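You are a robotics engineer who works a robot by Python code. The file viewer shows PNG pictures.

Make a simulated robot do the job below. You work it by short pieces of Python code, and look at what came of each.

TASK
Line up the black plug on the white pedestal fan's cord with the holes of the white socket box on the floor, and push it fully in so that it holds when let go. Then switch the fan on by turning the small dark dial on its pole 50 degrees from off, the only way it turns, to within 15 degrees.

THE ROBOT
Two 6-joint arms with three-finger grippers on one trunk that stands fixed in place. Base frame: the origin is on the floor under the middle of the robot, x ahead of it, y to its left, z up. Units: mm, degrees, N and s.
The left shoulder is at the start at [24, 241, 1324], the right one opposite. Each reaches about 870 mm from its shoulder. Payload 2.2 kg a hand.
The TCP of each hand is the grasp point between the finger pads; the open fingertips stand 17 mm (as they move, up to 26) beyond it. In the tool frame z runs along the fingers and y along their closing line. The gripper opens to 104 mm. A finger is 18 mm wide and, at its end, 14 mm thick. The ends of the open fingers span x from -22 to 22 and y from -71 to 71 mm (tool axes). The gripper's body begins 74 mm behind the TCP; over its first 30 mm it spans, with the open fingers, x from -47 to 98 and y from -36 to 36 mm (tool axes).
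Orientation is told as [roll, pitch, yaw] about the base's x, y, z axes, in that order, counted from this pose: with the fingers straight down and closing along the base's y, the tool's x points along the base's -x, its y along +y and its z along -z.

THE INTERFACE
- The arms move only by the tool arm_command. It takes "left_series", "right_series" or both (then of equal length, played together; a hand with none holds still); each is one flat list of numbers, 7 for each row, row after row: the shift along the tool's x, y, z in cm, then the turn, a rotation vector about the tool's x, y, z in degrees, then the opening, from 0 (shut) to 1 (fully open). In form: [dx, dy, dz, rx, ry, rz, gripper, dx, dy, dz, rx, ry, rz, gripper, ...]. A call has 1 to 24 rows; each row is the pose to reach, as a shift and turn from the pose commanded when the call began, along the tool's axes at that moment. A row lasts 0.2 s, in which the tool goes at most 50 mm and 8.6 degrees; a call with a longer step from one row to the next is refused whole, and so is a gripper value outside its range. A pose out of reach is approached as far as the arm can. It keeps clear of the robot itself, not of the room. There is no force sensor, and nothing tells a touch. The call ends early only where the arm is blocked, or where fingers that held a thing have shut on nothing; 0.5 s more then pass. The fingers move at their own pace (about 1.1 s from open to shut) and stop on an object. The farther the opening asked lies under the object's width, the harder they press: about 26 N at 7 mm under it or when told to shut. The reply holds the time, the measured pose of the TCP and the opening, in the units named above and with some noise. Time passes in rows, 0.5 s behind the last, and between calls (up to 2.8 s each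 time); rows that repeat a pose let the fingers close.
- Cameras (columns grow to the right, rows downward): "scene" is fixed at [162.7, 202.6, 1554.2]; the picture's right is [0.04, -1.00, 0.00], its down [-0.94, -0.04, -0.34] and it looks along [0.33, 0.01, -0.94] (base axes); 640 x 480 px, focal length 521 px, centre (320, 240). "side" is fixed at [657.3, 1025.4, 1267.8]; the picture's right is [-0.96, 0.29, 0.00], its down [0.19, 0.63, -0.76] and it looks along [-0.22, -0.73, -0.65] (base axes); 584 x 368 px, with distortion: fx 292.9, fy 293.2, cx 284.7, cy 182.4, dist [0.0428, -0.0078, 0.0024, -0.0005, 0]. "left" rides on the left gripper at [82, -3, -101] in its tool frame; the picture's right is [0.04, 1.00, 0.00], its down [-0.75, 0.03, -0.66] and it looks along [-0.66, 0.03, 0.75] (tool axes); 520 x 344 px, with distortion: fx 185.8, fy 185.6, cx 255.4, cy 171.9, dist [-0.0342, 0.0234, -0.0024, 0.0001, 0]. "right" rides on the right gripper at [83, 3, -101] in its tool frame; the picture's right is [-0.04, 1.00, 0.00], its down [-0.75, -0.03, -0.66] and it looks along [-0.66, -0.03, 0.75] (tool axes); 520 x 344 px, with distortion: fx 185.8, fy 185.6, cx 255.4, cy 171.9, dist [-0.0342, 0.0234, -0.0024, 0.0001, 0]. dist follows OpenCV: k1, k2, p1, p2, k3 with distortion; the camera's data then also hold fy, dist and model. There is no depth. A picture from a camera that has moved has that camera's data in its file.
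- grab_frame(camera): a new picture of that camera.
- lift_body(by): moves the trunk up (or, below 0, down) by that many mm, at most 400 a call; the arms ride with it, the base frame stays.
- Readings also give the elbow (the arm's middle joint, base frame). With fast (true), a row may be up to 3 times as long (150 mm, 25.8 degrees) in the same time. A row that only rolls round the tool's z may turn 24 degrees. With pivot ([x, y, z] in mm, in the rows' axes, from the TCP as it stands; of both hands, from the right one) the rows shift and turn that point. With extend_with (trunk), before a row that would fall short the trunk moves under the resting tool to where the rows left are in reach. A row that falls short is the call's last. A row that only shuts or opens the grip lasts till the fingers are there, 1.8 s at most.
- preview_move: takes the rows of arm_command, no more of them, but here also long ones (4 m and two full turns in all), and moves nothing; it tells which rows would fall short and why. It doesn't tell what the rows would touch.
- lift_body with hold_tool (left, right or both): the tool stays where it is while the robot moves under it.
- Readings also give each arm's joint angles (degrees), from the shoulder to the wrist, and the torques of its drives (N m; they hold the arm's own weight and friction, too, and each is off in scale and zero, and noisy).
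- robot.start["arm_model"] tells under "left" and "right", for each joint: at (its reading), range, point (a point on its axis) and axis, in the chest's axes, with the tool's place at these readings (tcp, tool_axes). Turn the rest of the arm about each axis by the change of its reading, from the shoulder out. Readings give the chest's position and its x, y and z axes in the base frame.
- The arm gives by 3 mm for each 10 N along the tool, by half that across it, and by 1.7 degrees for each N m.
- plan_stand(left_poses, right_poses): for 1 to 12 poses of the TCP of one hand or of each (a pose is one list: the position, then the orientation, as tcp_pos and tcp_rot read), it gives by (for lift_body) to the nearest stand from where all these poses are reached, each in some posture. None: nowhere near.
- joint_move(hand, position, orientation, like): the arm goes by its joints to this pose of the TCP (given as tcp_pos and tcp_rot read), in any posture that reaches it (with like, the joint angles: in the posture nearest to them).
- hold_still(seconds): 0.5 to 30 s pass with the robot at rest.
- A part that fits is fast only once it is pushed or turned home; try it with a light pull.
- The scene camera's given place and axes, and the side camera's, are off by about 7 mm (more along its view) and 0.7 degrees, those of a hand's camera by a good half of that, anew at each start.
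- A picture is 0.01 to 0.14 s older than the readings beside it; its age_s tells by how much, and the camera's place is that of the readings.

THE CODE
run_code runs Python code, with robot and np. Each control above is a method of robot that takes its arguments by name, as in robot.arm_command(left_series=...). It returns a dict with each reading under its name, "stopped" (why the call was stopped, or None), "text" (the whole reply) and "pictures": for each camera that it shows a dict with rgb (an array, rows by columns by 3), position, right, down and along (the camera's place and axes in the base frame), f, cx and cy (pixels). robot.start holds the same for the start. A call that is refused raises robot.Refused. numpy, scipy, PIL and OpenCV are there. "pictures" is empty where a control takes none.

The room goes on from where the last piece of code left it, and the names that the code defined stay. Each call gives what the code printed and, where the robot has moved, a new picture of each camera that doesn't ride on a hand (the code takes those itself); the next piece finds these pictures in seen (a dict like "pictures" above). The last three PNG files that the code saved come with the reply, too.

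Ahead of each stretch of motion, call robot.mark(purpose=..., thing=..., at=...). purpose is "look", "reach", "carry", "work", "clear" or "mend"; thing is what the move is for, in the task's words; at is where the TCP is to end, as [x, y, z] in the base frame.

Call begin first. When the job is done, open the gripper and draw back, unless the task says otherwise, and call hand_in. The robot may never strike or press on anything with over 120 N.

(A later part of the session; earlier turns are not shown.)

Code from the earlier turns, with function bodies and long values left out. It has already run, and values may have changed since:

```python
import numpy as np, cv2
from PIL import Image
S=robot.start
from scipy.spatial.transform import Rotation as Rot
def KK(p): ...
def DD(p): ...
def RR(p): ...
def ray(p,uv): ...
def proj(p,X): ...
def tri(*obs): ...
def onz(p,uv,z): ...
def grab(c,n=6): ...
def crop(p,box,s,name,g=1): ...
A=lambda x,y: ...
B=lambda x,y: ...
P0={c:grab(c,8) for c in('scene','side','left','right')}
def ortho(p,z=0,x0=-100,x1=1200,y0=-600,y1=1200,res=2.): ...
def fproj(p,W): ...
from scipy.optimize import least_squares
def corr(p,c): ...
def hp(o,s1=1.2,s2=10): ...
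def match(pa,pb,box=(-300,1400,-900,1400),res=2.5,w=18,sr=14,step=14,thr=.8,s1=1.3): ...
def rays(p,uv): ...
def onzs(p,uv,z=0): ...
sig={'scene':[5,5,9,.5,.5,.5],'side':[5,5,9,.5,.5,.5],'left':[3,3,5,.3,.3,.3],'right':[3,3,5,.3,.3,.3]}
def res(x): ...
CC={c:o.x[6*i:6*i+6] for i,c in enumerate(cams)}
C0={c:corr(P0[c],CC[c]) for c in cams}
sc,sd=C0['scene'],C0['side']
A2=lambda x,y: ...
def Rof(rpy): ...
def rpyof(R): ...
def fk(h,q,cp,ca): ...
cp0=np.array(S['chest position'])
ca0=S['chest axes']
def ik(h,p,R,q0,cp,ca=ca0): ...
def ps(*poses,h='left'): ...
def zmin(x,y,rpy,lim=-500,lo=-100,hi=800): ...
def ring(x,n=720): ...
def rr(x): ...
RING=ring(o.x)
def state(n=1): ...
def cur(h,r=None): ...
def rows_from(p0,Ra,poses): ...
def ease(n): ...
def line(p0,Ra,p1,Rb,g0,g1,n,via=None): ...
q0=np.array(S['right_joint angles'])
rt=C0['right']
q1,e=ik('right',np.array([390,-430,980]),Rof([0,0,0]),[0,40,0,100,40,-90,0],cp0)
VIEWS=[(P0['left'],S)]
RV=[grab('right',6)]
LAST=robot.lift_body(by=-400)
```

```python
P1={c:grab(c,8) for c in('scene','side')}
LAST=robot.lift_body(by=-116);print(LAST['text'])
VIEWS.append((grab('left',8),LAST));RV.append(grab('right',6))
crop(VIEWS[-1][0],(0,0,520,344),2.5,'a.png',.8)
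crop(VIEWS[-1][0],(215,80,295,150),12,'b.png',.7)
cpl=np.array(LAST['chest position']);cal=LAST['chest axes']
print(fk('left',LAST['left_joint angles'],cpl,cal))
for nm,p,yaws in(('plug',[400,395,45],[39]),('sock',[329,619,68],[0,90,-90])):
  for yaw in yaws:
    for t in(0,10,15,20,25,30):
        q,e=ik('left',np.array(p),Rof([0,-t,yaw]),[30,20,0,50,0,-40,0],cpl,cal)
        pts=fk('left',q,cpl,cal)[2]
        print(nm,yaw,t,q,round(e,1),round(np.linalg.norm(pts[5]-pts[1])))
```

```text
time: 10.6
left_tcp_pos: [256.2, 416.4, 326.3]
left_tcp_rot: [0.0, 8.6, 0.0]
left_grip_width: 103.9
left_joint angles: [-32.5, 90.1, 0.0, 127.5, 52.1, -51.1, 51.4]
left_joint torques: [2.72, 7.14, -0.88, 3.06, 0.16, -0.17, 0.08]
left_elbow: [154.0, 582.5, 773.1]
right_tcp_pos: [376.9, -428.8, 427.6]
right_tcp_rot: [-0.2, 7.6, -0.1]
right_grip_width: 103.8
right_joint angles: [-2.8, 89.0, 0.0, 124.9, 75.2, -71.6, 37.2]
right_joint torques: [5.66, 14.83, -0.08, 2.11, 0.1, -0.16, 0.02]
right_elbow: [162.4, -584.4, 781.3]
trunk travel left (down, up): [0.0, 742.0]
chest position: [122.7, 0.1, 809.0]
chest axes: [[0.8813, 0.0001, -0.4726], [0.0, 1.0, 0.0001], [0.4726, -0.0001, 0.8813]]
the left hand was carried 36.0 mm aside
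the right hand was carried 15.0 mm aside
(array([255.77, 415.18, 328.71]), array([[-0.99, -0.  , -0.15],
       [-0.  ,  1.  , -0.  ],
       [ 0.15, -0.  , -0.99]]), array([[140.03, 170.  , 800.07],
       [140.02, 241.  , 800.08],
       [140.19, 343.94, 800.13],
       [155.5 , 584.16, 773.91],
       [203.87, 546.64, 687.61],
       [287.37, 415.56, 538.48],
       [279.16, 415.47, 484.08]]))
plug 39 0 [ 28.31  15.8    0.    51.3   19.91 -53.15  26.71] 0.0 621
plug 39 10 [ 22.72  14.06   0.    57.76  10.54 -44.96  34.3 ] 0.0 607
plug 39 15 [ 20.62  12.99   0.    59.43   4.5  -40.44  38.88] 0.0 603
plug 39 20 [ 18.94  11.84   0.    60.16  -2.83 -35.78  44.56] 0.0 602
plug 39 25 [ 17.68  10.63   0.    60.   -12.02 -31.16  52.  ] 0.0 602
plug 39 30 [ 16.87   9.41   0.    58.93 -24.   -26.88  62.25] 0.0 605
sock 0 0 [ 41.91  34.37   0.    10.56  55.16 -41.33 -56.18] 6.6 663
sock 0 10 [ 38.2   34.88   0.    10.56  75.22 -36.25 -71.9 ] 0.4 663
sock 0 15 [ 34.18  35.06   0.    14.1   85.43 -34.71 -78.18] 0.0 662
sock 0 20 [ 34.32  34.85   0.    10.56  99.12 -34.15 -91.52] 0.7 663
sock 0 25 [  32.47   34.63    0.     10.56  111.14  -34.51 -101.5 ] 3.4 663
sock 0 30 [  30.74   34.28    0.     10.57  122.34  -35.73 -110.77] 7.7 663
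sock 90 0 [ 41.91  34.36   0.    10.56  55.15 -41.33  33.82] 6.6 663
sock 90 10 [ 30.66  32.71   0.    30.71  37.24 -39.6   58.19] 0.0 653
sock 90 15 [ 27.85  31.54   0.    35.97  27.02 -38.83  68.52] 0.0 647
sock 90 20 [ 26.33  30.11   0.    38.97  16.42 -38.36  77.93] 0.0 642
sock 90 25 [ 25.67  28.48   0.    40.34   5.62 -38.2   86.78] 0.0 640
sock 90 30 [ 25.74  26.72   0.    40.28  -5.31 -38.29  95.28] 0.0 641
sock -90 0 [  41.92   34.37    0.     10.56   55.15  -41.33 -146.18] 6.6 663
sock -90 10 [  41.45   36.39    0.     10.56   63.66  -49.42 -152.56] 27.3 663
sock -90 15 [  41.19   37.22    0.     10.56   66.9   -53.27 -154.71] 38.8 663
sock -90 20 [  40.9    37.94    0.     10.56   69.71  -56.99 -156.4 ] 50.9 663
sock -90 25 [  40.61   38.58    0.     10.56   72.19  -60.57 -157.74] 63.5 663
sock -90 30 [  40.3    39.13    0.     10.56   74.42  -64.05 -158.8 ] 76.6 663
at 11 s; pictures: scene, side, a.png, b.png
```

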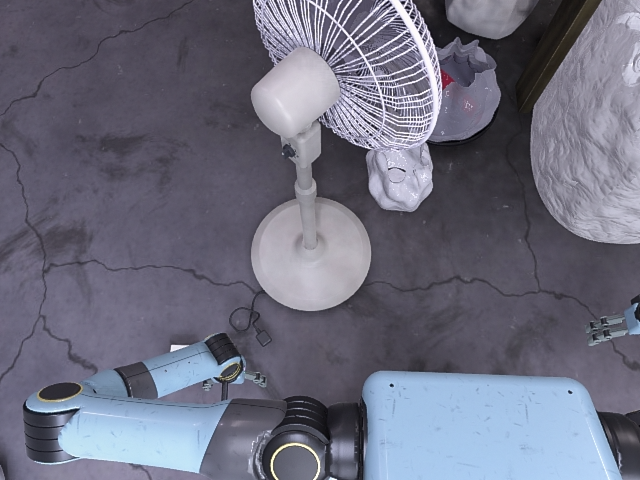

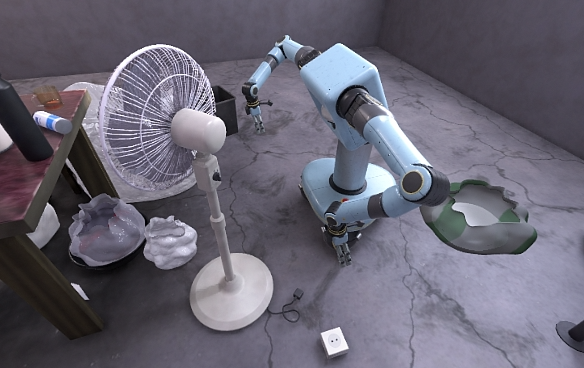

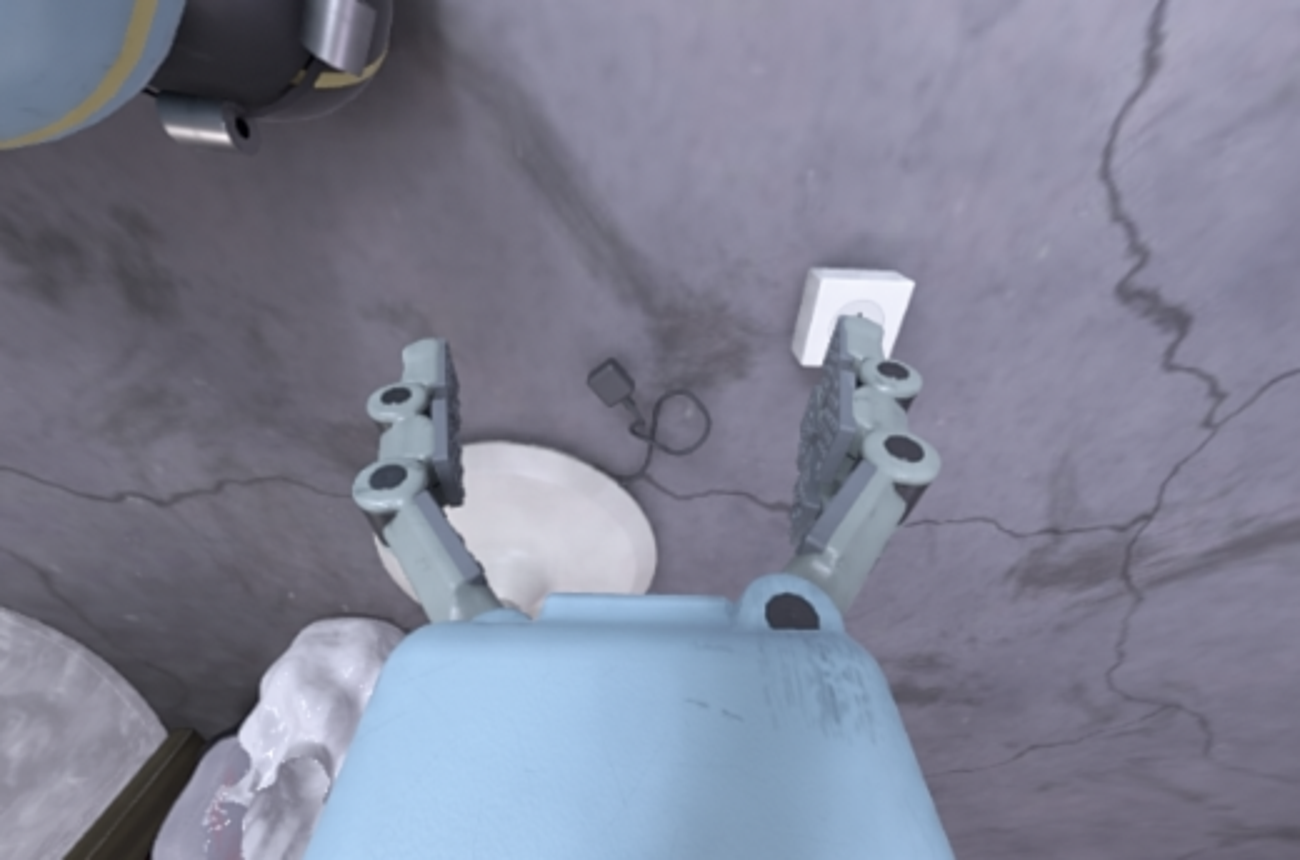

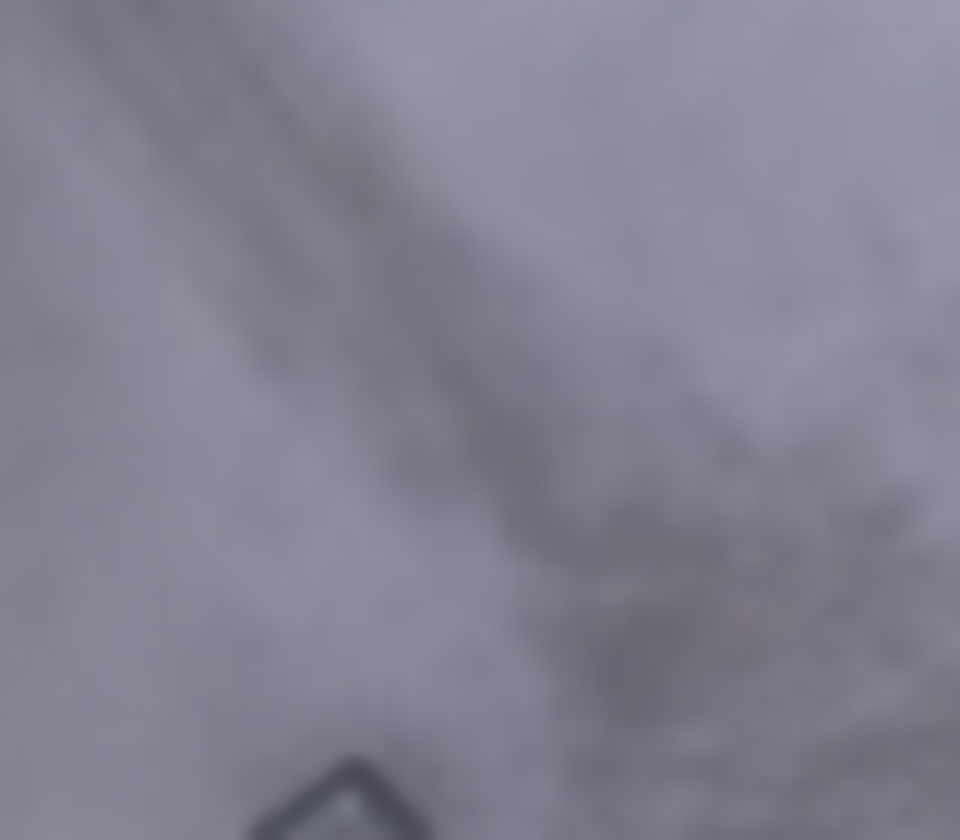

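```python
def go(p1,rpy,g0,g1,n,via=None,h='left',run=True,Rb=None,hold=0):
    global LAST
    p0,Ra=cur(h);Rb=Rof(rpy) if Rb is None else Rb
    L=line(p0,Ra,p1,Rb,g0,g1,n,via);L+=[L[-1]]*hold
    s=rows_from(p0,Ra,L)
    t=robot.preview_move(**{h+'_series':s})['text'];print(t)
    if run and 'fall short' not in t.replace('no row would fall short',''):
        LAST=robot.arm_command(**{h+'_series':s});show()
def show():
    print(LAST['stopped'],{k:v for k,v in LAST.items() if k.startswith('left') or k.startswith('chest p') or k.startswith('trunk') or k=='time'})
    ex=[l for l in LAST['text'].split('\n') if not l.startswith(('left_','right_','chest','trunk','time'))]
    if ex: print(ex)
robot.mark(purpose='reach',thing='black plug',at=[400,395,45])
go([325,375,95],[0,-13,24],1,.65,10)
```

```text
every row is in reach
None {'time': 13.4, 'left_tcp_pos': [323.8, 373.9, 95.1], 'left_tcp_rot': [0.0, -12.7, 23.7], 'left_grip_width': 67.0, 'left_joint angles': [2.3, 16.4, 0.0, 85.0, 10.7, -47.7, 26.1], 'left_joint torques': [-0.03, 5.56, -0.76, 6.29, -0.05, 0.45, 0.01], 'left_elbow': [22.8, 338.8, 489.2], "left joints allow a turn about the tool's z of": [190.0, -140.0], 'trunk travel left (down, up)': [0.0, 742.0], 'chest position': [122.8, 0.1, 808.6]}
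["left joints allow a turn about the tool's z of: [190.0, -140.0]"]
at 13 s; pictures: scene, side
```

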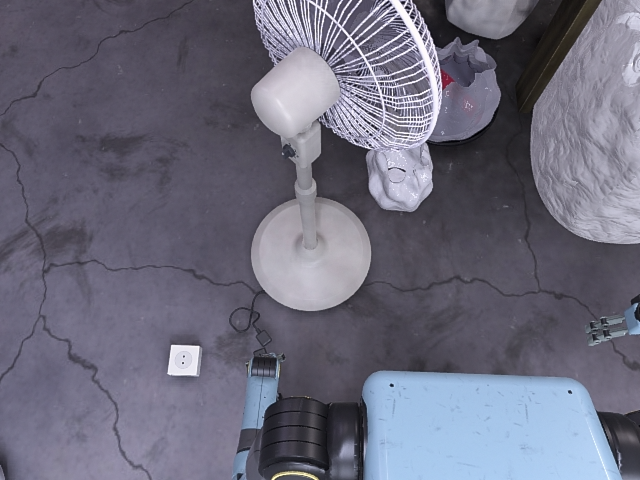

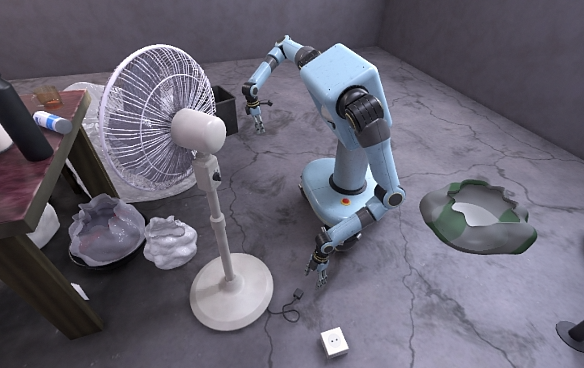

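```python
VIEWS.append((grab('left',12),LAST))
v=VIEWS[-1][0]
crop(v,(0,0,520,344),2.5,'a.png',.8)
u=proj(v,[400,395,25])[0].round().astype(int);print(u)
crop(v,(u[0]-35,u[1]-35,u[0]+35,u[1]+35),14,'b.png',.7)
for i in range(4):
    p=robot.grab_frame(camera='left')['pictures']['left'];print(p['position'],p['along']*1000,p['age_s'])
```

```text
[244 160]
[231.9 329.9 175.5] [ 726.8  349.1 -591.6] 0.024
[231.9 329.9 175.5] [ 726.8  349.1 -591.6] 0.024
[231.9 329.9 175.5] [ 726.8  349.1 -591.6] 0.024
[231.9 329.9 175.5] [ 726.8  349.1 -591.6] 0.024
at 13 s; pictures: a.png, b.png
```

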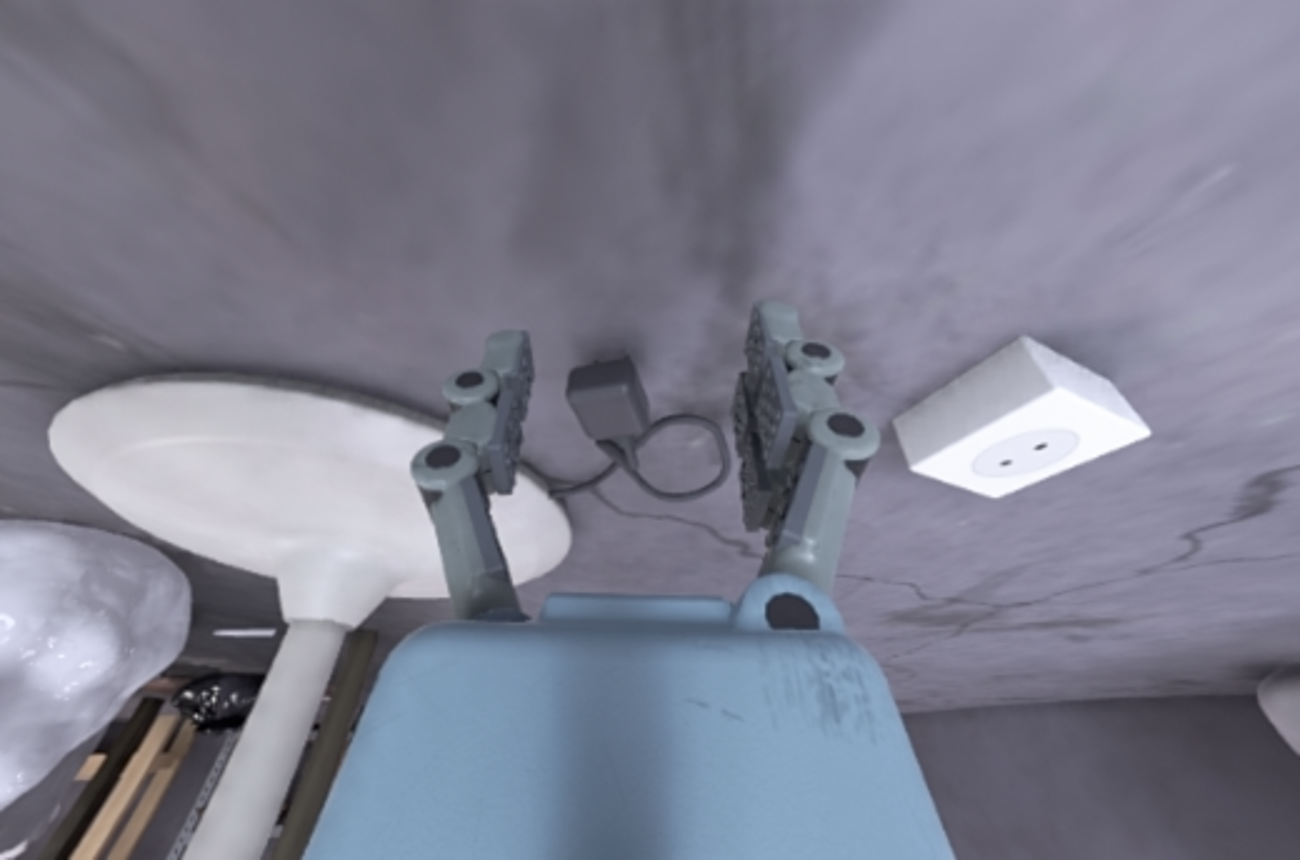

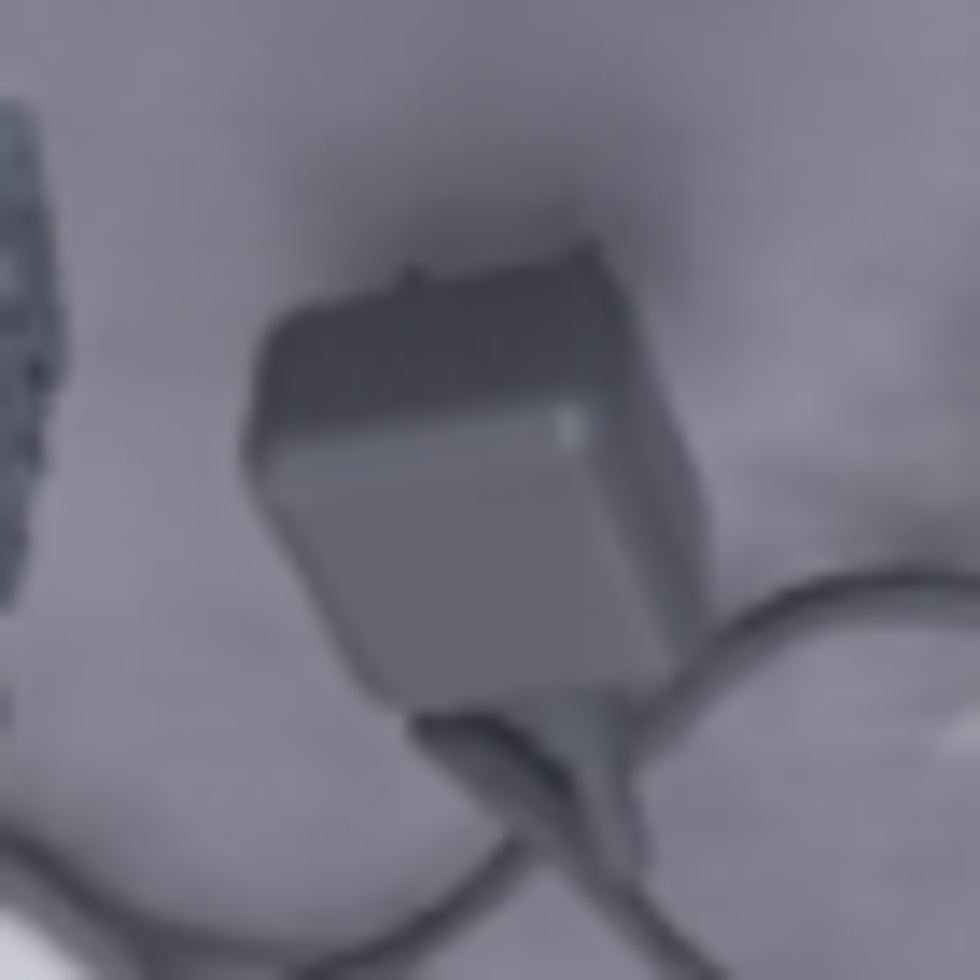

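```python
def bundle(MM,nv,x0=None,extra=None):
    # params: scene, side, left mount, per-view noise
    sg=np.r_[sig['scene'],sig['side'],sig['left'],np.tile([.25,.25,.25,.06,.06,.06],nv)]
    def cams_(x):
        C={'scene':corr(P1['scene'],x[:6]),'side':corr(P1['side'],x[6:12])}
        for i in range(nv): C[i]=corr(VIEWS[i][0],x[12:18]+x[18+6*i:24+6*i])
        return C
    def f(x):
        C=cams_(x);r=[]
        for (a,b),m in MM.items():
            if len(m)==0: continue
            Xa=onzs(C[a],m[:,0]);Xb=onzs(C[b],m[:,1])
            ea=fproj(C[a],Xb)[0]-m[:,0];eb=fproj(C[b],Xa)[0]-m[:,1]
            da=np.linalg.norm(Xa-C[a]['position'],axis=1)/C[a]['f'];db=np.linalg.norm(Xa-C[b]['position'],axis=1)/C[b]['f']
            r.append((np.where((da>db)[:,None],ea,eb)/.25).ravel())
        r=np.concatenate(r);r=np.sign(r)*np.sqrt(np.log1p(r*r))*.6
        return np.r_[r,extra(C) if extra else [],x/sg]
    o=least_squares(f,np.zeros(len(sg)))
    cov=np.linalg.inv(o.jac.T@o.jac)
    print(o.x.reshape(-1,6));print('sd mount',np.sqrt(np.diag(cov))[12:18],'med',np.median(abs(o.fun)))
    return cams_(o.x),o.x
MM={}
PP={'scene':corr(P1['scene'],CC['scene']),'side':corr(P1['side'],CC['side'])}
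for i in range(4): PP[i]=corr(VIEWS[i][0],CC['left'])
for a,b in[('scene','side'),('scene',0),('scene',1),('scene',2),('scene',3),('side',0),('side',1),(0,1),(1,2),(2,3),(1,3)]:
    MM[a,b]=match(PP[a],PP[b],sr=8);print(a,b,len(MM[a,b]),end='; ')
CB,XB=bundle(MM,4)
def blob(p,uv,r=3):
    a=np.asarray(p['rgb'],float).mean(-1);u,v=np.round(uv).astype(int)
    w=a[v-r:v+r+1,u-r:u+r+1];k=np.unravel_index(w.argmin(),w.shape);v+=k[0]-r;u+=k[1]-r
    w=a[v-r:v+r+1,u-r:u+r+1];bg=np.percentile(w,75);w=np.clip(bg-w-.15*(bg-w.min()),0,None)
    Y,X=np.mgrid[-r:r+1,-r:r+1];return np.array([u+(w*X).sum()/w.sum(),v+(w*Y).sum()/w.sum()])
for h in([338.6,619.5,40],[319.8,619.5,40]):
    ob=[(CB[k],blob(CB[k],proj(CB[k],h)[0],2 if k!=3 else 4)) for k in('scene','side',0,1,3)]
    print(tri(*ob),tri(*ob[-2:]))
U=lambda x,y:(244-35+x/14-.5,160-35+y/14-.5)
a=onz(CB[3],U(412,280),1.5);b=onz(CB[3],U(582,254),1.5);print(a,b,np.linalg.norm(a-b),np.degrees(np.arctan2(*(b-a)[1::-1])))
```

```text
scene side 185; scene 0 544; scene 1 426; scene 2 330; scene 3 41; side 0 205; side 1 120; 0 1 404; 1 2 312; 2 3 47; 1 3 42; [[ 1.29 -5.47 -5.51 -0.01  0.49 -0.69]
 [ 1.18 -4.37 10.12  0.22 -0.25 -0.16]
 [ 2.17  4.01 -9.66  0.32  0.33  0.  ]
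 [-0.12  0.17  0.17  0.04  0.03  0.03]
 [ 0.24 -0.21 -0.09 -0.09 -0.01 -0.03]
 [-0.15  0.05 -0.09  0.05  0.04  0.02]
 [ 0.05  0.02 -0.    0.01 -0.04 -0.02]]
sd mount [1.52 0.74 0.79 0.04 0.11 0.12] med 0.1306371114449745
(array([341.24, 619.47,  40.4 ]), [8.0, 1.8, 2.2, 2.1, 2.1]) (array([339.02, 619.43,  40.61]), [0.0, 0.0])
(array([322.12, 618.05,  40.4 ]), [10.0, 2.6, 2.7, 2.5, 2.4]) (array([320.45, 620.05,  40.29]), [0.1, 0.1])
[406.44 387.29   1.5 ] [395.58 400.99   1.5 ] 17.474972036798935 128.39275773938087
at 13 s; pictures: none, as the robot has not moved
```

```python
CB['scene']['rgb']=P0['scene']['rgb'];P1['scene']['rgb0']=P0['scene']['rgb']
def overlay(p,center,half,s,name,lines=(),pts=(),g=.7):
    u=proj(p,center)[0].round().astype(int) if len(center)==3 else np.array(center)
    im=np.array(crop(p,(u[0]-half,u[1]-half,u[0]+half,u[1]+half),s,name,g)).copy()
    T=lambda X:((proj(p,X)-(u-half)+.5)*s).round().astype(np.int32)
    for L in lines: cv2.polylines(im,[T(L)],False,(0,255,0),1,cv2.LINE_AA)
    for X in pts: cv2.circle(im,tuple(int(t) for t in T(X)[0]),3,(255,0,0),-1)
    Image.fromarray(im).save(name);return u-half
from scipy.interpolate import splprep,splev
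def dense(P,n=400):
    t,_=splprep(np.array(P,float).T,s=0,k=3);return np.array(splev(np.linspace(0,1,n),t)).T
c_sc=dense([A2(*u) for u in[(615,155),(540,180),(475,280),(445,430),(415,630),(370,700),(290,718),(230,700),(145,600),(145,510),(215,420),(310,390),(450,425),(545,480),(535,540),(465,600),(510,675),(560,740)]])
B2=lambda x,y:(262+x/20-.5,280+y/20-.5)
c_sd=dense([B2(*u) for u in[(105,575),(150,640),(220,670),(420,655),(620,605),(710,640),(750,720),(710,810),(630,845),(530,815),(440,720),(415,590),(440,520),(580,470),(640,410),(690,330)]])
# match along the curves by ray distance (monotone)
da=rays(CB['scene'],c_sc);db=rays(CB['side'],c_sd);base=CB['side']['position']-CB['scene']['position']
N=np.cross(da[:,None],db[None]);n2=(N*N).sum(-1);D=abs(N@base)/np.sqrt(n2)
ta=(np.cross(base,db)[None]*N).sum(-1)/n2;X3=CB['scene']['position']+da[:,None]*ta[...,None]
cost=D+np.clip(1-X3[...,2],0,None)*.5+np.clip(X3[...,2]-36,0,None)*.5
acc=np.full((401,401),1e9);acc[0,0]=0
for i in range(400):
    for j in range(400): acc[i+1,j+1]=cost[i,j]+min(acc[i,j],acc[i+1,j]+.3,acc[i,j+1]+.3)
i=j=400;path=[]
while i>0 and j>0:
    path.append(X3[i-1,j-1]);k=np.argmin([acc[i-1,j-1],acc[i,j-1]+.3,acc[i-1,j]+.3]);i,j=[(i-1,j-1),(i,j-1),(i-1,j)][k]
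from scipy.ndimage import gaussian_filter1d
path=np.array(path[::-1]);path[:,2]=gaussian_filter1d(path[:,2],8,mode='nearest');path=gaussian_filter1d(path,2,axis=0,mode='nearest')
print(path[::20],path[-1],np.linalg.norm(np.diff(path,axis=0),axis=1).sum())
def boxlines(c,R,l,w,z0,z1):
    q=np.array([[1,1],[1,-1],[-1,-1],[-1,1],[1,1]])*[l/2,w/2]
    Ls=[np.c_[q,np.full(5,z)] for z in(z0,z1)]+[np.array([[*k,z0],[*k,z1]]) for k in q[:4]]
    return [np.array(c)+L@R.T for L in Ls]
Rz=lambda a:Rot.from_euler('z',a,degrees=True).as_matrix()
pc=np.array([400.3,394,0]);Ls=boxlines(pc,Rz(39),40,32,18,40)+[pc+np.array([[0,s*9.5,0],[0,s*9.5,18]])@Rz(39).T for s in(1,-1)]
overlay(CB[3],[400,395,25],35,14,'a.png',Ls,path[::12])
overlay(CB[2],[400,395,25],25,18,'b.png',Ls,path[::12])
overlay(CB['side'],[400,395,25],20,22,'c.png',Ls,path[::12])
```

```text
[[547.57 408.04   8.11]
 [540.8  424.27   6.97]
 [525.58 434.28   4.48]
 [507.69 439.17   2.04]
 [489.24 440.6    1.14]
 [470.46 440.45   2.07]
 [451.87 441.48   3.  ]
 [434.35 446.93   1.94]
 [423.57 461.42   4.45]
 [424.81 479.15  10.68]
 [434.61 492.74  13.71]
 [451.02 500.51  20.16]
 [468.89 497.32  25.33]
 [481.59 485.99  28.32]
 [488.84 469.53  27.01]
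 [489.19 452.53  18.26]
 [485.65 434.47   8.73]
 [477.1  418.16   7.04]
 [461.35 417.58  15.34]
 [444.94 427.87  32.04]
 [429.62 418.57  32.74]
 [416.09 406.44  33.14]] [415.15 405.88  34.36] 403.2955210190885
at 13 s; pictures: a.png, b.png, c.png
```

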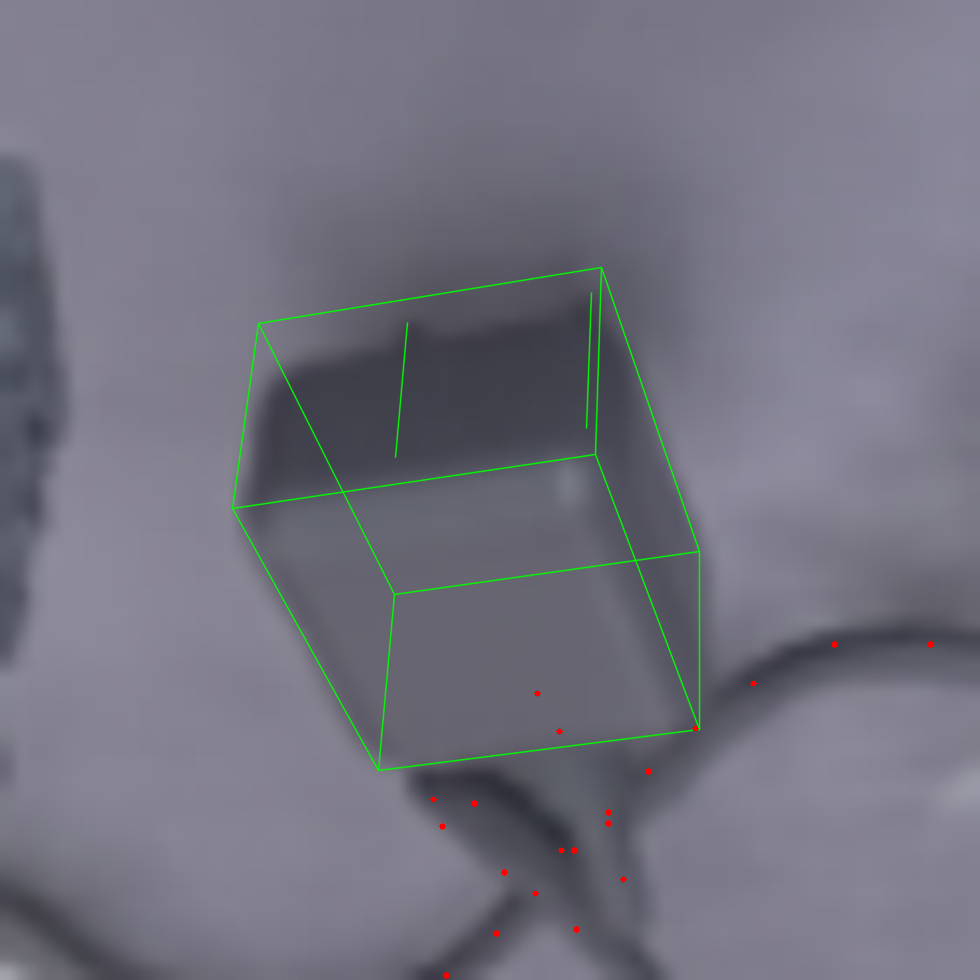

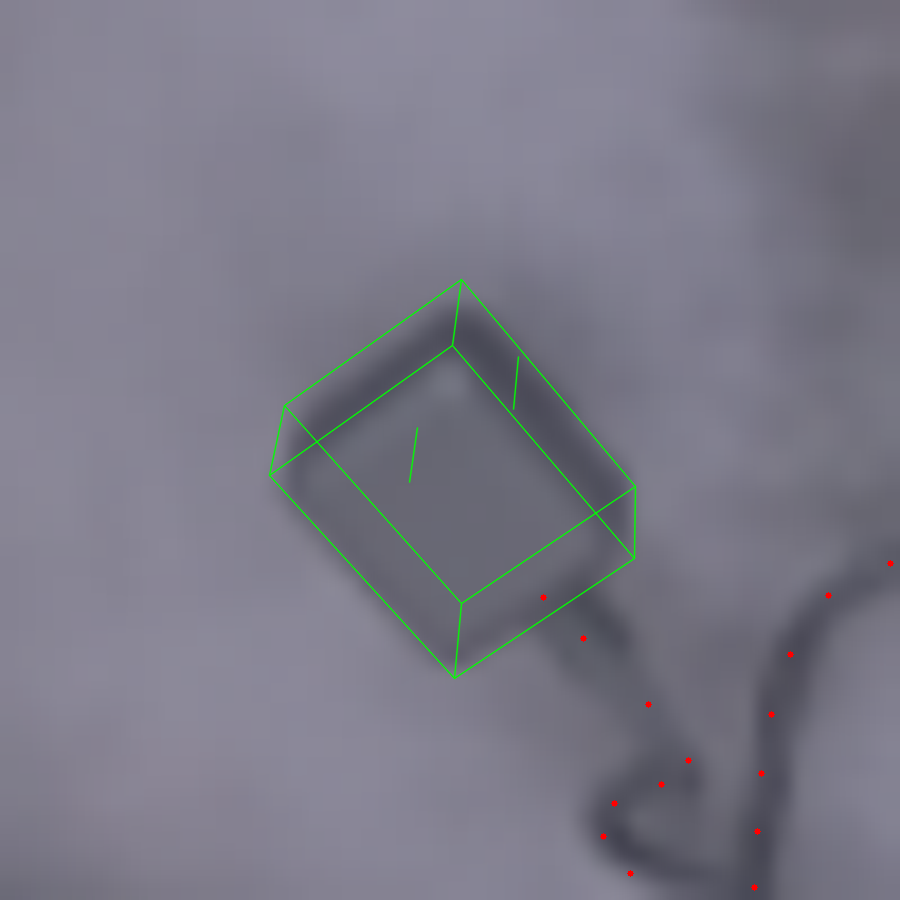

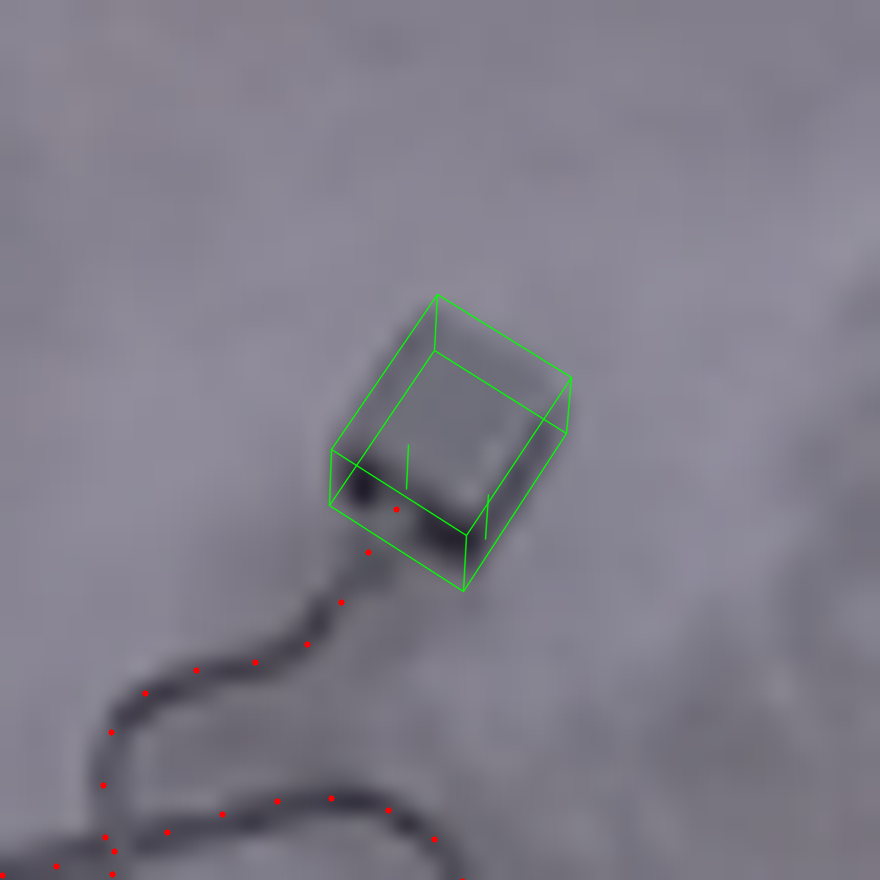

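```python
p0,Ra=cur('left')
def pv(poses): return robot.preview_move(left_series=rows_from(*cur('left'),[(np.array(p,float),Rof(r),.5) for p,r in poses]))['text']
for t in(10,13,16):
    Rg=Rof([0,t,39]);g=np.array([400.3,394,34])-Rg[:,2]*20
    Rs=Rof([0,t,-90]);s=np.array([329.7,619.7,54])-Rs[:,2]*20
    seq=[(g+[0,0,45],[0,t,39]),(g,[0,t,39]),(g+[0,0,50],[0,t,39]),(s+[0,0,50],[0,t,-90])]+[(s-[0,0,d],[0,t,-90]) for d in(0,4,8,12,16,20,24,28)]
    print(t,g,s,pv(seq))
    print(ik('left',g,Rg,[30,20,0,50,20,-50,20],cpl,cal)[0],ik('left',s,Rs,[30,30,0,50,20,-40,-110],cpl,cal)[0])
# rounded-box silhouette fit
def rbox(c,R,l,w,z0,z1,r):
    d=Rot.random(400,random_state=1).apply([0,0,1.]);d=np.r_[d,-d]
    P=np.sign(d)*[l/2-r,w/2-r,(z1-z0)/2-r]+d*r+[0,0,(z0+z1)/2]
    return np.array(c)+P@R.T
crop(CB[3],(170,105,370,235),6,'a.png',.7)
```

```text
10 [403.   396.19  53.7 ] [329.7  616.23  73.7 ] left hand would fall short: row 12 (row 12: the arm is stretched; short by 5.0 mm and 0.0 degrees; no clear posture reaches the last pose from here; with extend_with the robot looks for a place from which the rows are in reach)
[ 35.29  17.38   0.    42.65  26.44 -61.53  20.45] [  28.02   33.19    0.     35.79   36.35  -41.67 -118.7 ]
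13 [403.8  396.83  53.49] [329.7  615.2   73.49] every row is in reach
[ 38.8   17.58   0.    36.85  27.86 -62.56  17.82] [  26.39   32.42    0.     38.93   30.31  -41.2  -112.73]
16 [404.58 397.47  53.23] [329.7  614.19  73.23] every row is in reach
[ 43.41  17.69   0.    28.79  28.98 -62.62  14.57] [  25.22   31.54    0.     41.25   24.13  -40.87 -107.1 ]
at 13 s; pictures: scene, side, a.png
```

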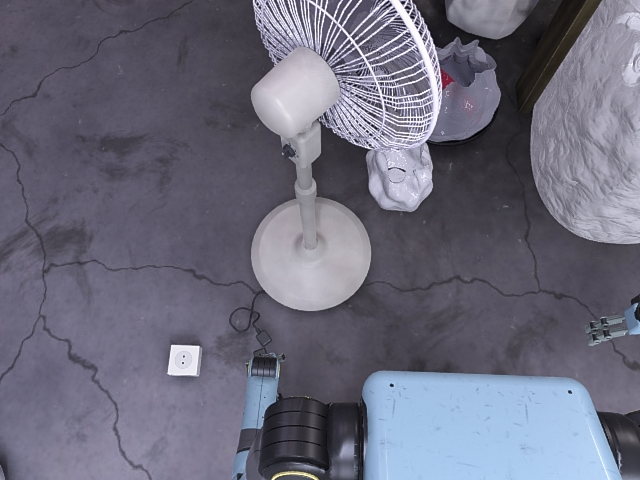

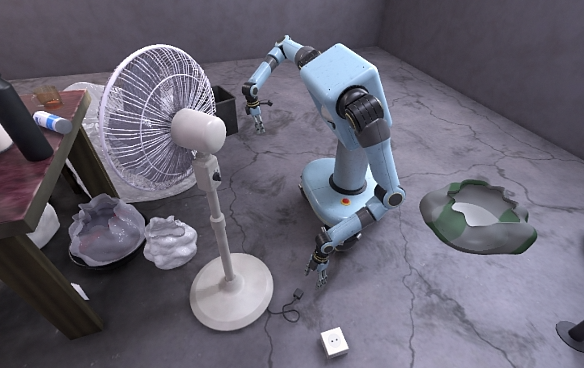

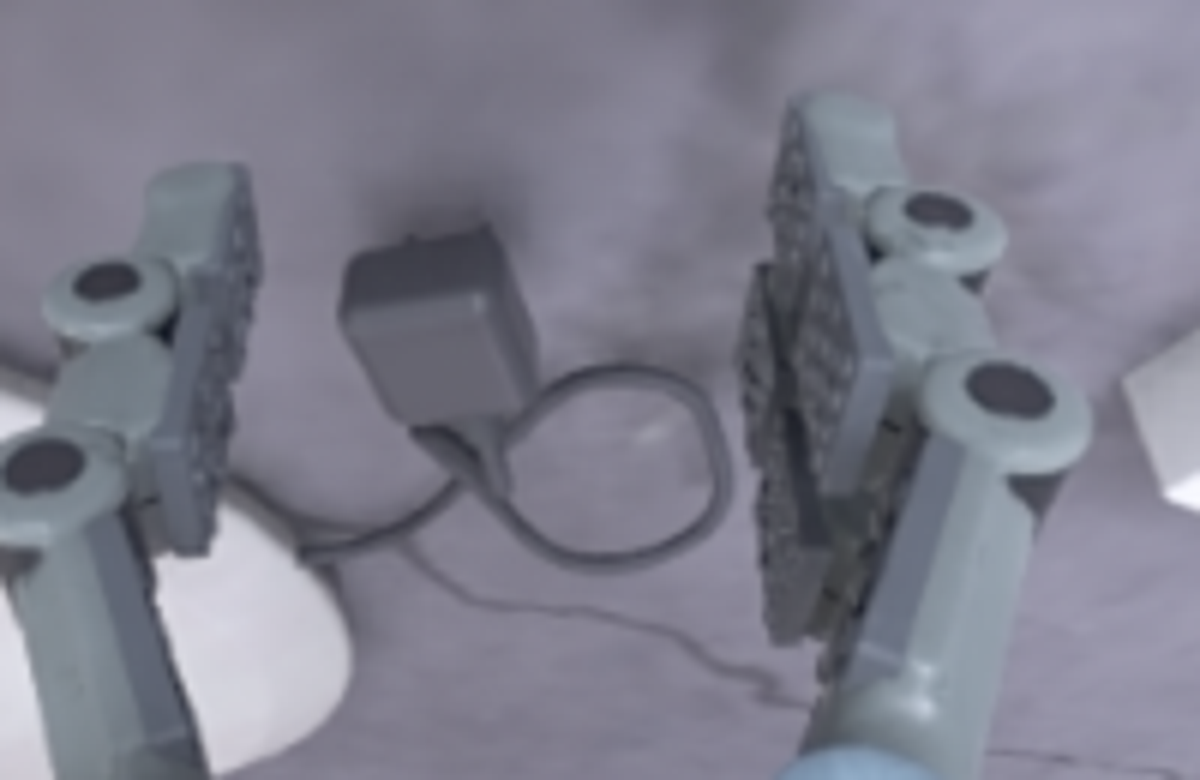

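```python
def toolcam(p,r):
    p0,Ra=cur('left',r);q=dict(p);q['position']=Ra.T@(p['position']-p0)
    for k in('right','down','along'): q[k]=Ra.T@np.array(p[k])
    return q
def onax(p,uv,ax,val):
    o,d=ray(p,uv);return o+d*(val-o[ax])/d[ax]
for nm,cam in(('raw',VIEWS[3][0]),('cor',CB[3])):
    tc=toolcam(cam,VIEWS[3][1]);print(nm,tc['position'])
    F=lambda x,y:(170+x/6-.5,105+y/6-.5)
    print(' 67:',onax(tc,F(247,163),0,9),onax(tc,F(800,90),0,22))
    print('104:',onax(tc,(445/2.5-.5,339/2.5-.5),0,9),onax(tc,(842/2.5-.5,317/2.5-.5),0,22))
Rg=Rof([0,10,39]);G=np.array([400.6,394.2,34])-Rg[:,2]*20
go(G-Rg[:,2]*26,[0,10,39],.65,.55,8,via=[385,390,105])
VIEWS.append((grab('left',2),LAST))
v=corr(VIEWS[-1][0],XB[12:18])
crop(v,(0,0,520,344),2.5,'a.png',.8)
pc=np.array([400.6,394.2,0]);Ls=boxlines(pc,Rz(39),39,31,21,41)
overlay(v,[400,395,30],45,11,'b.png',Ls)
```

```text
raw [  81.67   -3.35 -100.82]
 67: [  9.   -35.21  28.9 ] [22.   34.56 28.91]
104: [  9.   -58.84  22.01] [22.   57.02 20.05]
cor [  85.06   -1.27 -110.75]
 67: [  9.   -35.05  23.26] [22.   37.51 24.07]
104: [  9.   -59.64  16.25] [22.   60.91 14.87]
every row is in reach
None {'time': 15.5, 'left_tcp_pos': [407.6, 399.1, 78.8], 'left_tcp_rot': [0.1, 9.8, 39.3], 'left_grip_width': 56.0, 'left_joint angles': [31.1, 19.1, 0.0, 53.8, 27.0, -67.8, 24.3], 'left_joint torques': [6.69, 7.27, -0.7, 5.7, 0.1, -0.22, 0.13], 'left_elbow': [185.3, 351.7, 478.2], "left joints allow a turn about the tool's z of": [190.0, -140.0], 'trunk travel left (down, up)': [0.0, 742.0], 'chest position': [122.9, 0.1, 808.5]}
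["left joints allow a turn about the tool's z of: [190.0, -140.0]"]
at 16 s; pictures: scene, side, a.png, b.png
```

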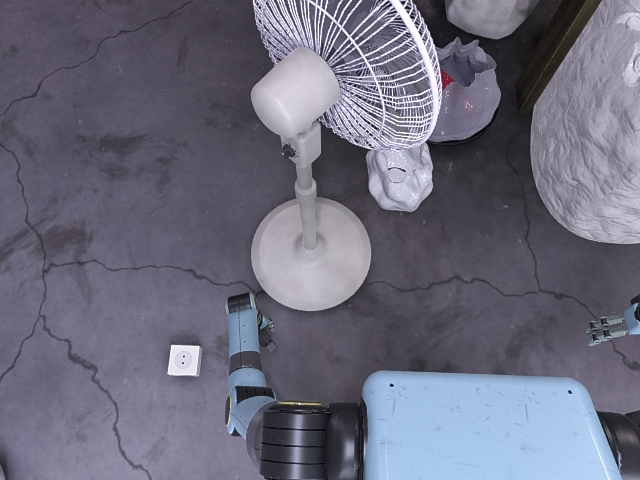

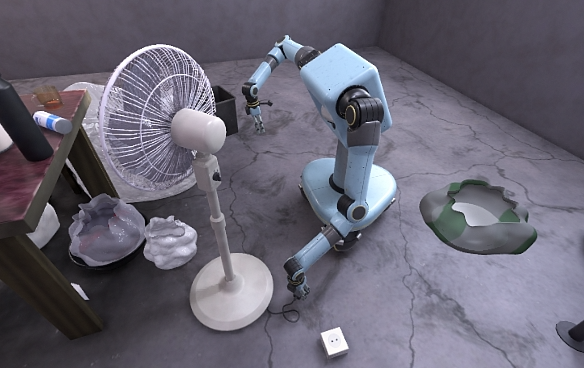

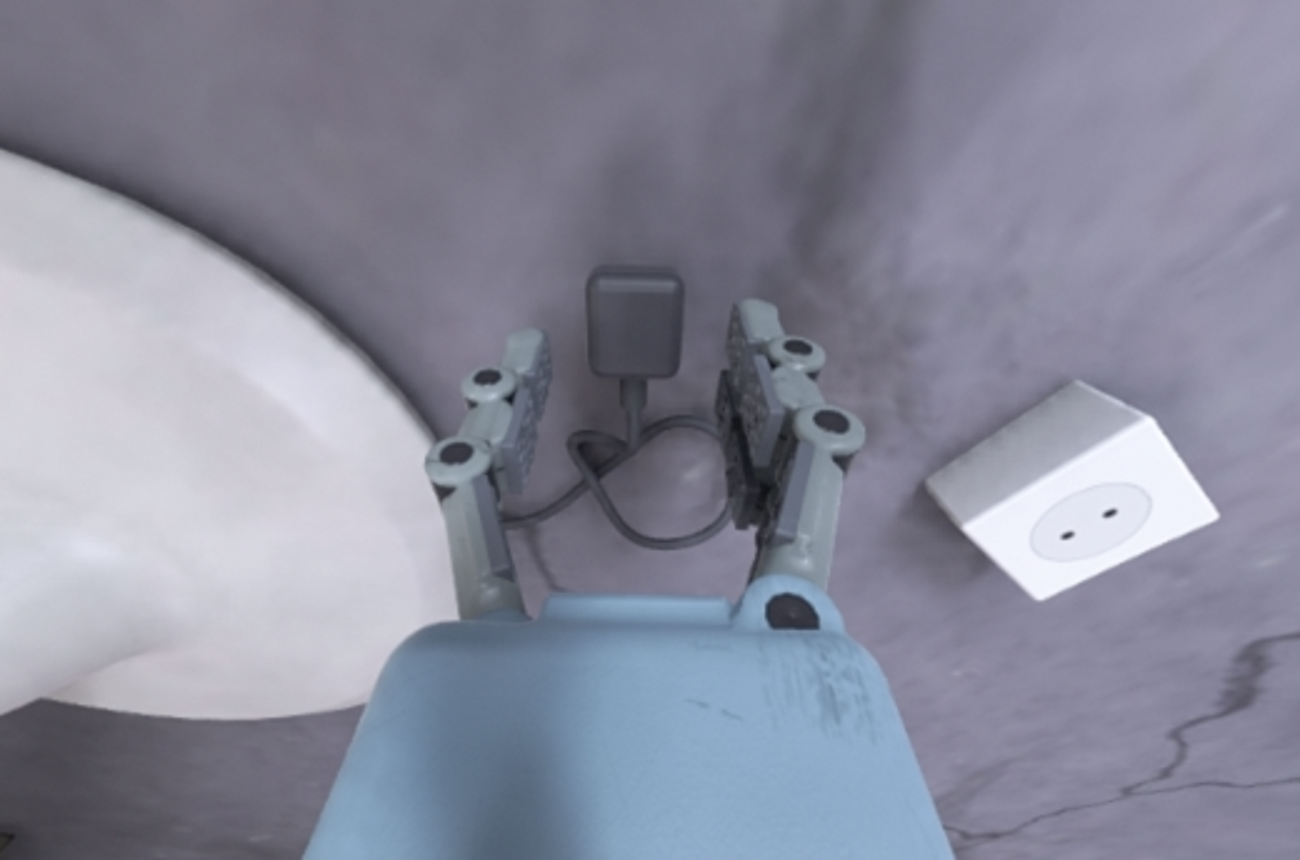

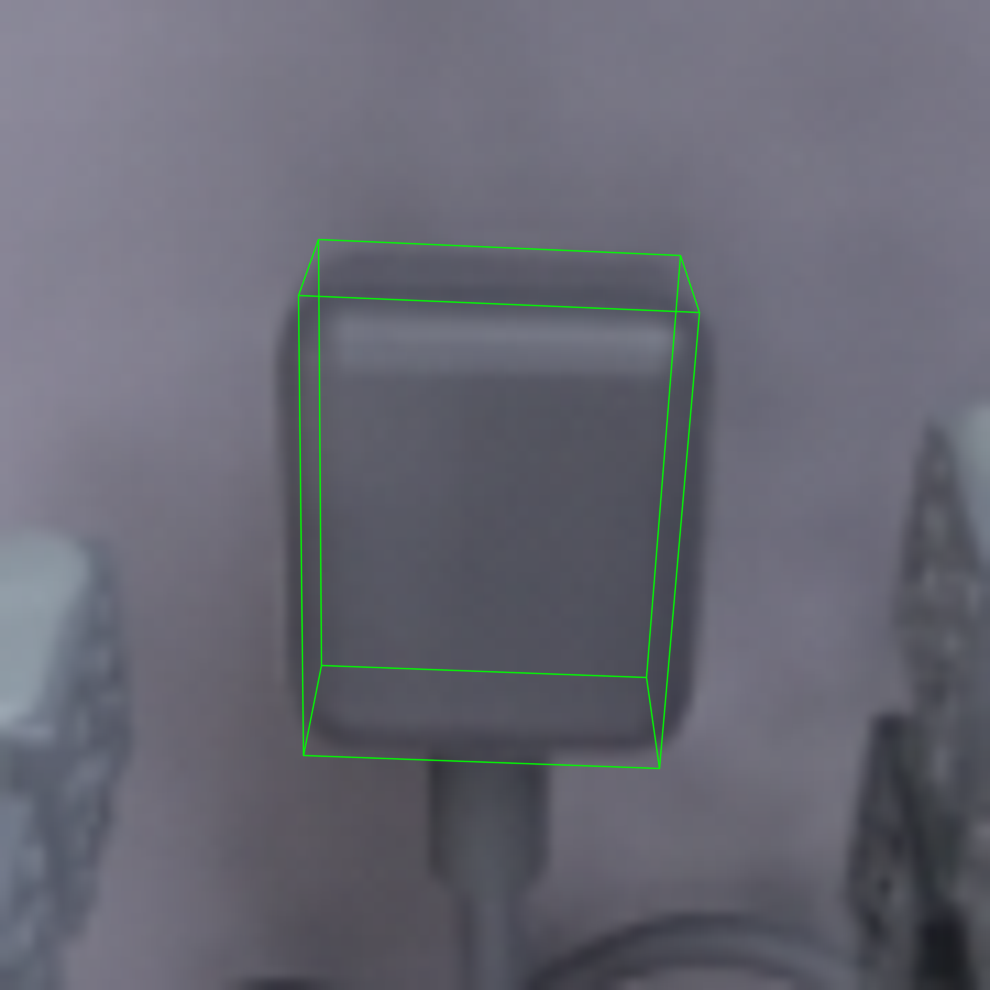

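```python
PP={k:CB[k] for k in CB};PP['scene']=corr(P1['scene'],XB[:6]);PP[4]=corr(VIEWS[4][0],XB[12:18])
for a,b in[(1,4),(2,4),(3,4)]:
    MM[a,b]=match(PP[a],PP[b],box=(0,900,-100,1200),res=2,w=16,sr=6,step=12);print(a,b,len(MM[a,b]),end='; ')
H0=[np.array([339,619.5,40.4]),np.array([320.3,619.8,40.4])]
HO=[{k:blob(PP[k],proj(PP[k],h)[0],2 if k<3 else 4) for k in(1,3,4)} for h in H0]
def extra(C):
    r=[]
    for ho in HO:
        X,_=tri(*[(C[k],u) for k,u in ho.items()])
        r+=[(fproj(C[k],X[None])[0][0]-u)/.12 for k,u in ho.items()]
    return np.concatenate(r)
CB,XB=bundle(MM,5,extra=extra)
for ho in HO: print(tri(*[(CB[k],u) for k,u in ho.items()]))
from scipy.ndimage import map_coordinates
from scipy.spatial import ConvexHull
DS=Rot.random(1500,random_state=1).apply([0,0,1.]);DS=np.r_[DS,-DS]
def rboxp(l,w,h,r): return np.sign(DS)*[l/2-r,w/2-r,h/2-r]+DS*r
def hull(p,X):
    uv=fproj(p,X)[0];H=ConvexHull(uv);return uv[H.vertices],H.equations
def edges(p,X,sr=2.5,sign=1,skip=None,ming=2.5,step=1.):
    V,E=hull(p,X);V=np.r_[V,V[:1]];s=np.r_[0,np.cumsum(np.linalg.norm(np.diff(V,axis=0),axis=1))]
    a=np.asarray(p['rgb'],float).mean(-1);out=[]
    for t in np.arange(0,s[-1],step):
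        i=min(np.searchsorted(s,t,'right')-1,len(V)-2);d=V[i+1]-V[i];d/=np.linalg.norm(d);n=np.array([d[1],-d[0]]);q=V[i]+d*(t-s[i])
        if skip and skip(q): continue
        ts=np.arange(-sr,sr+.01,.1);P=q+ts[:,None]*n
        g=sign*(map_coordinates(a,(P+.5*n)[:,::-1].T,order=3)-map_coordinates(a,(P-.5*n)[:,::-1].T,order=3));k=g.argmax()
        if 0<k<len(ts)-1 and g[k]>ming: out.append(P[k])
    return np.array(out)
def sdist(p,X,e):
    V,E=hull(p,X);return (e@E[:,:2].T+E[:,2]).max(1)
def plugX(x): return x[:3]+rboxp(*x[6:10])@Rot.from_euler('xyz',x[3:6],degrees=True).as_matrix().T
xp=np.array([400.6,394.2,31,0,0,38,38,35,20,3.]);xp0=xp.copy()
for it in range(3):
    ED={k:edges(CB[k],plugX(xp),sr=2.2-.4*it) for k in(2,3,4)}
    o=least_squares(lambda x:np.r_[np.concatenate([sdist(CB[k],plugX(x),ED[k])/.25 for k in ED]),(x-xp0)/[5,5,5,.5,1,5,5,5,5,1]],xp,loss='soft_l1');xp=o.x;print(xp,np.median(abs(o.fun)))
print(np.sqrt(np.diag(np.linalg.inv(o.jac.T@o.jac))))
def showfit(p,X,e,c,half,s,name,lines=()):
    o=overlay(p,c,half,s,name,lines);im=np.array(Image.open(name)).copy()
    V,_=hull(p,X);cv2.polylines(im,[((V-o+.5)*s).round().astype(np.int32)],True,(0,255,0),1,cv2.LINE_AA)
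    for q in e: cv2.circle(im,tuple(int(t) for t in ((q-o+.5)*s).round()),2,(255,0,0),-1)
    Image.fromarray(im).save(name)
pins=[np.array([*xp[:2],0])+np.array([[0,s*9.4,0],[0,s*9.4,20]])@Rz(xp[5]).T for s in(1,-1)]
showfit(CB[3],plugX(xp),ED[3],xp[:3],28,16,'a.png',pins);showfit(CB[4],plugX(xp),ED[4],xp[:3],35,13,'b.png')
```

```text
1 4 99; 2 4 81; 3 4 74; [[  1.78  -5.6   -5.68   0.02   0.5   -0.68]
 [  1.49  -4.45  10.32   0.21  -0.25  -0.15]
 [  1.99   3.76 -10.03   0.29   0.32  -0.  ]
 [ -0.14   0.2    0.18   0.06   0.02   0.04]
 [  0.24  -0.22  -0.1   -0.06  -0.01  -0.02]
 [ -0.13  -0.    -0.07   0.07   0.04   0.03]
 [  0.07   0.03  -0.01   0.03  -0.06  -0.02]
 [ -0.03   0.01  -0.02  -0.08   0.02  -0.04]]
sd mount [0.75 0.53 0.63 0.03 0.09 0.1 ] med 0.13576463997992605
(array([338.6 , 619.41,  40.51]), [0.1, 0.0, 0.1])
(array([319.82, 619.83,  40.34]), [0.2, 0.0, 0.2])
[400.17 394.04  30.77   0.07  -0.62  40.41  39.91  35.42  23.55   6.27] 0.49565648835925913
[400.11 394.02  30.82   0.27  -0.58  40.39  39.8   35.38  23.47   6.12] 0.43725277923886097
[400.11 394.03  30.84   0.25  -0.7   40.37  39.87  35.4   23.51   6.23] 0.4314582203277837
[0.07 0.04 0.15 0.37 0.65 0.16 0.17 0.09 0.3  0.19]
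at 16 s; pictures: a.png, b.png
```

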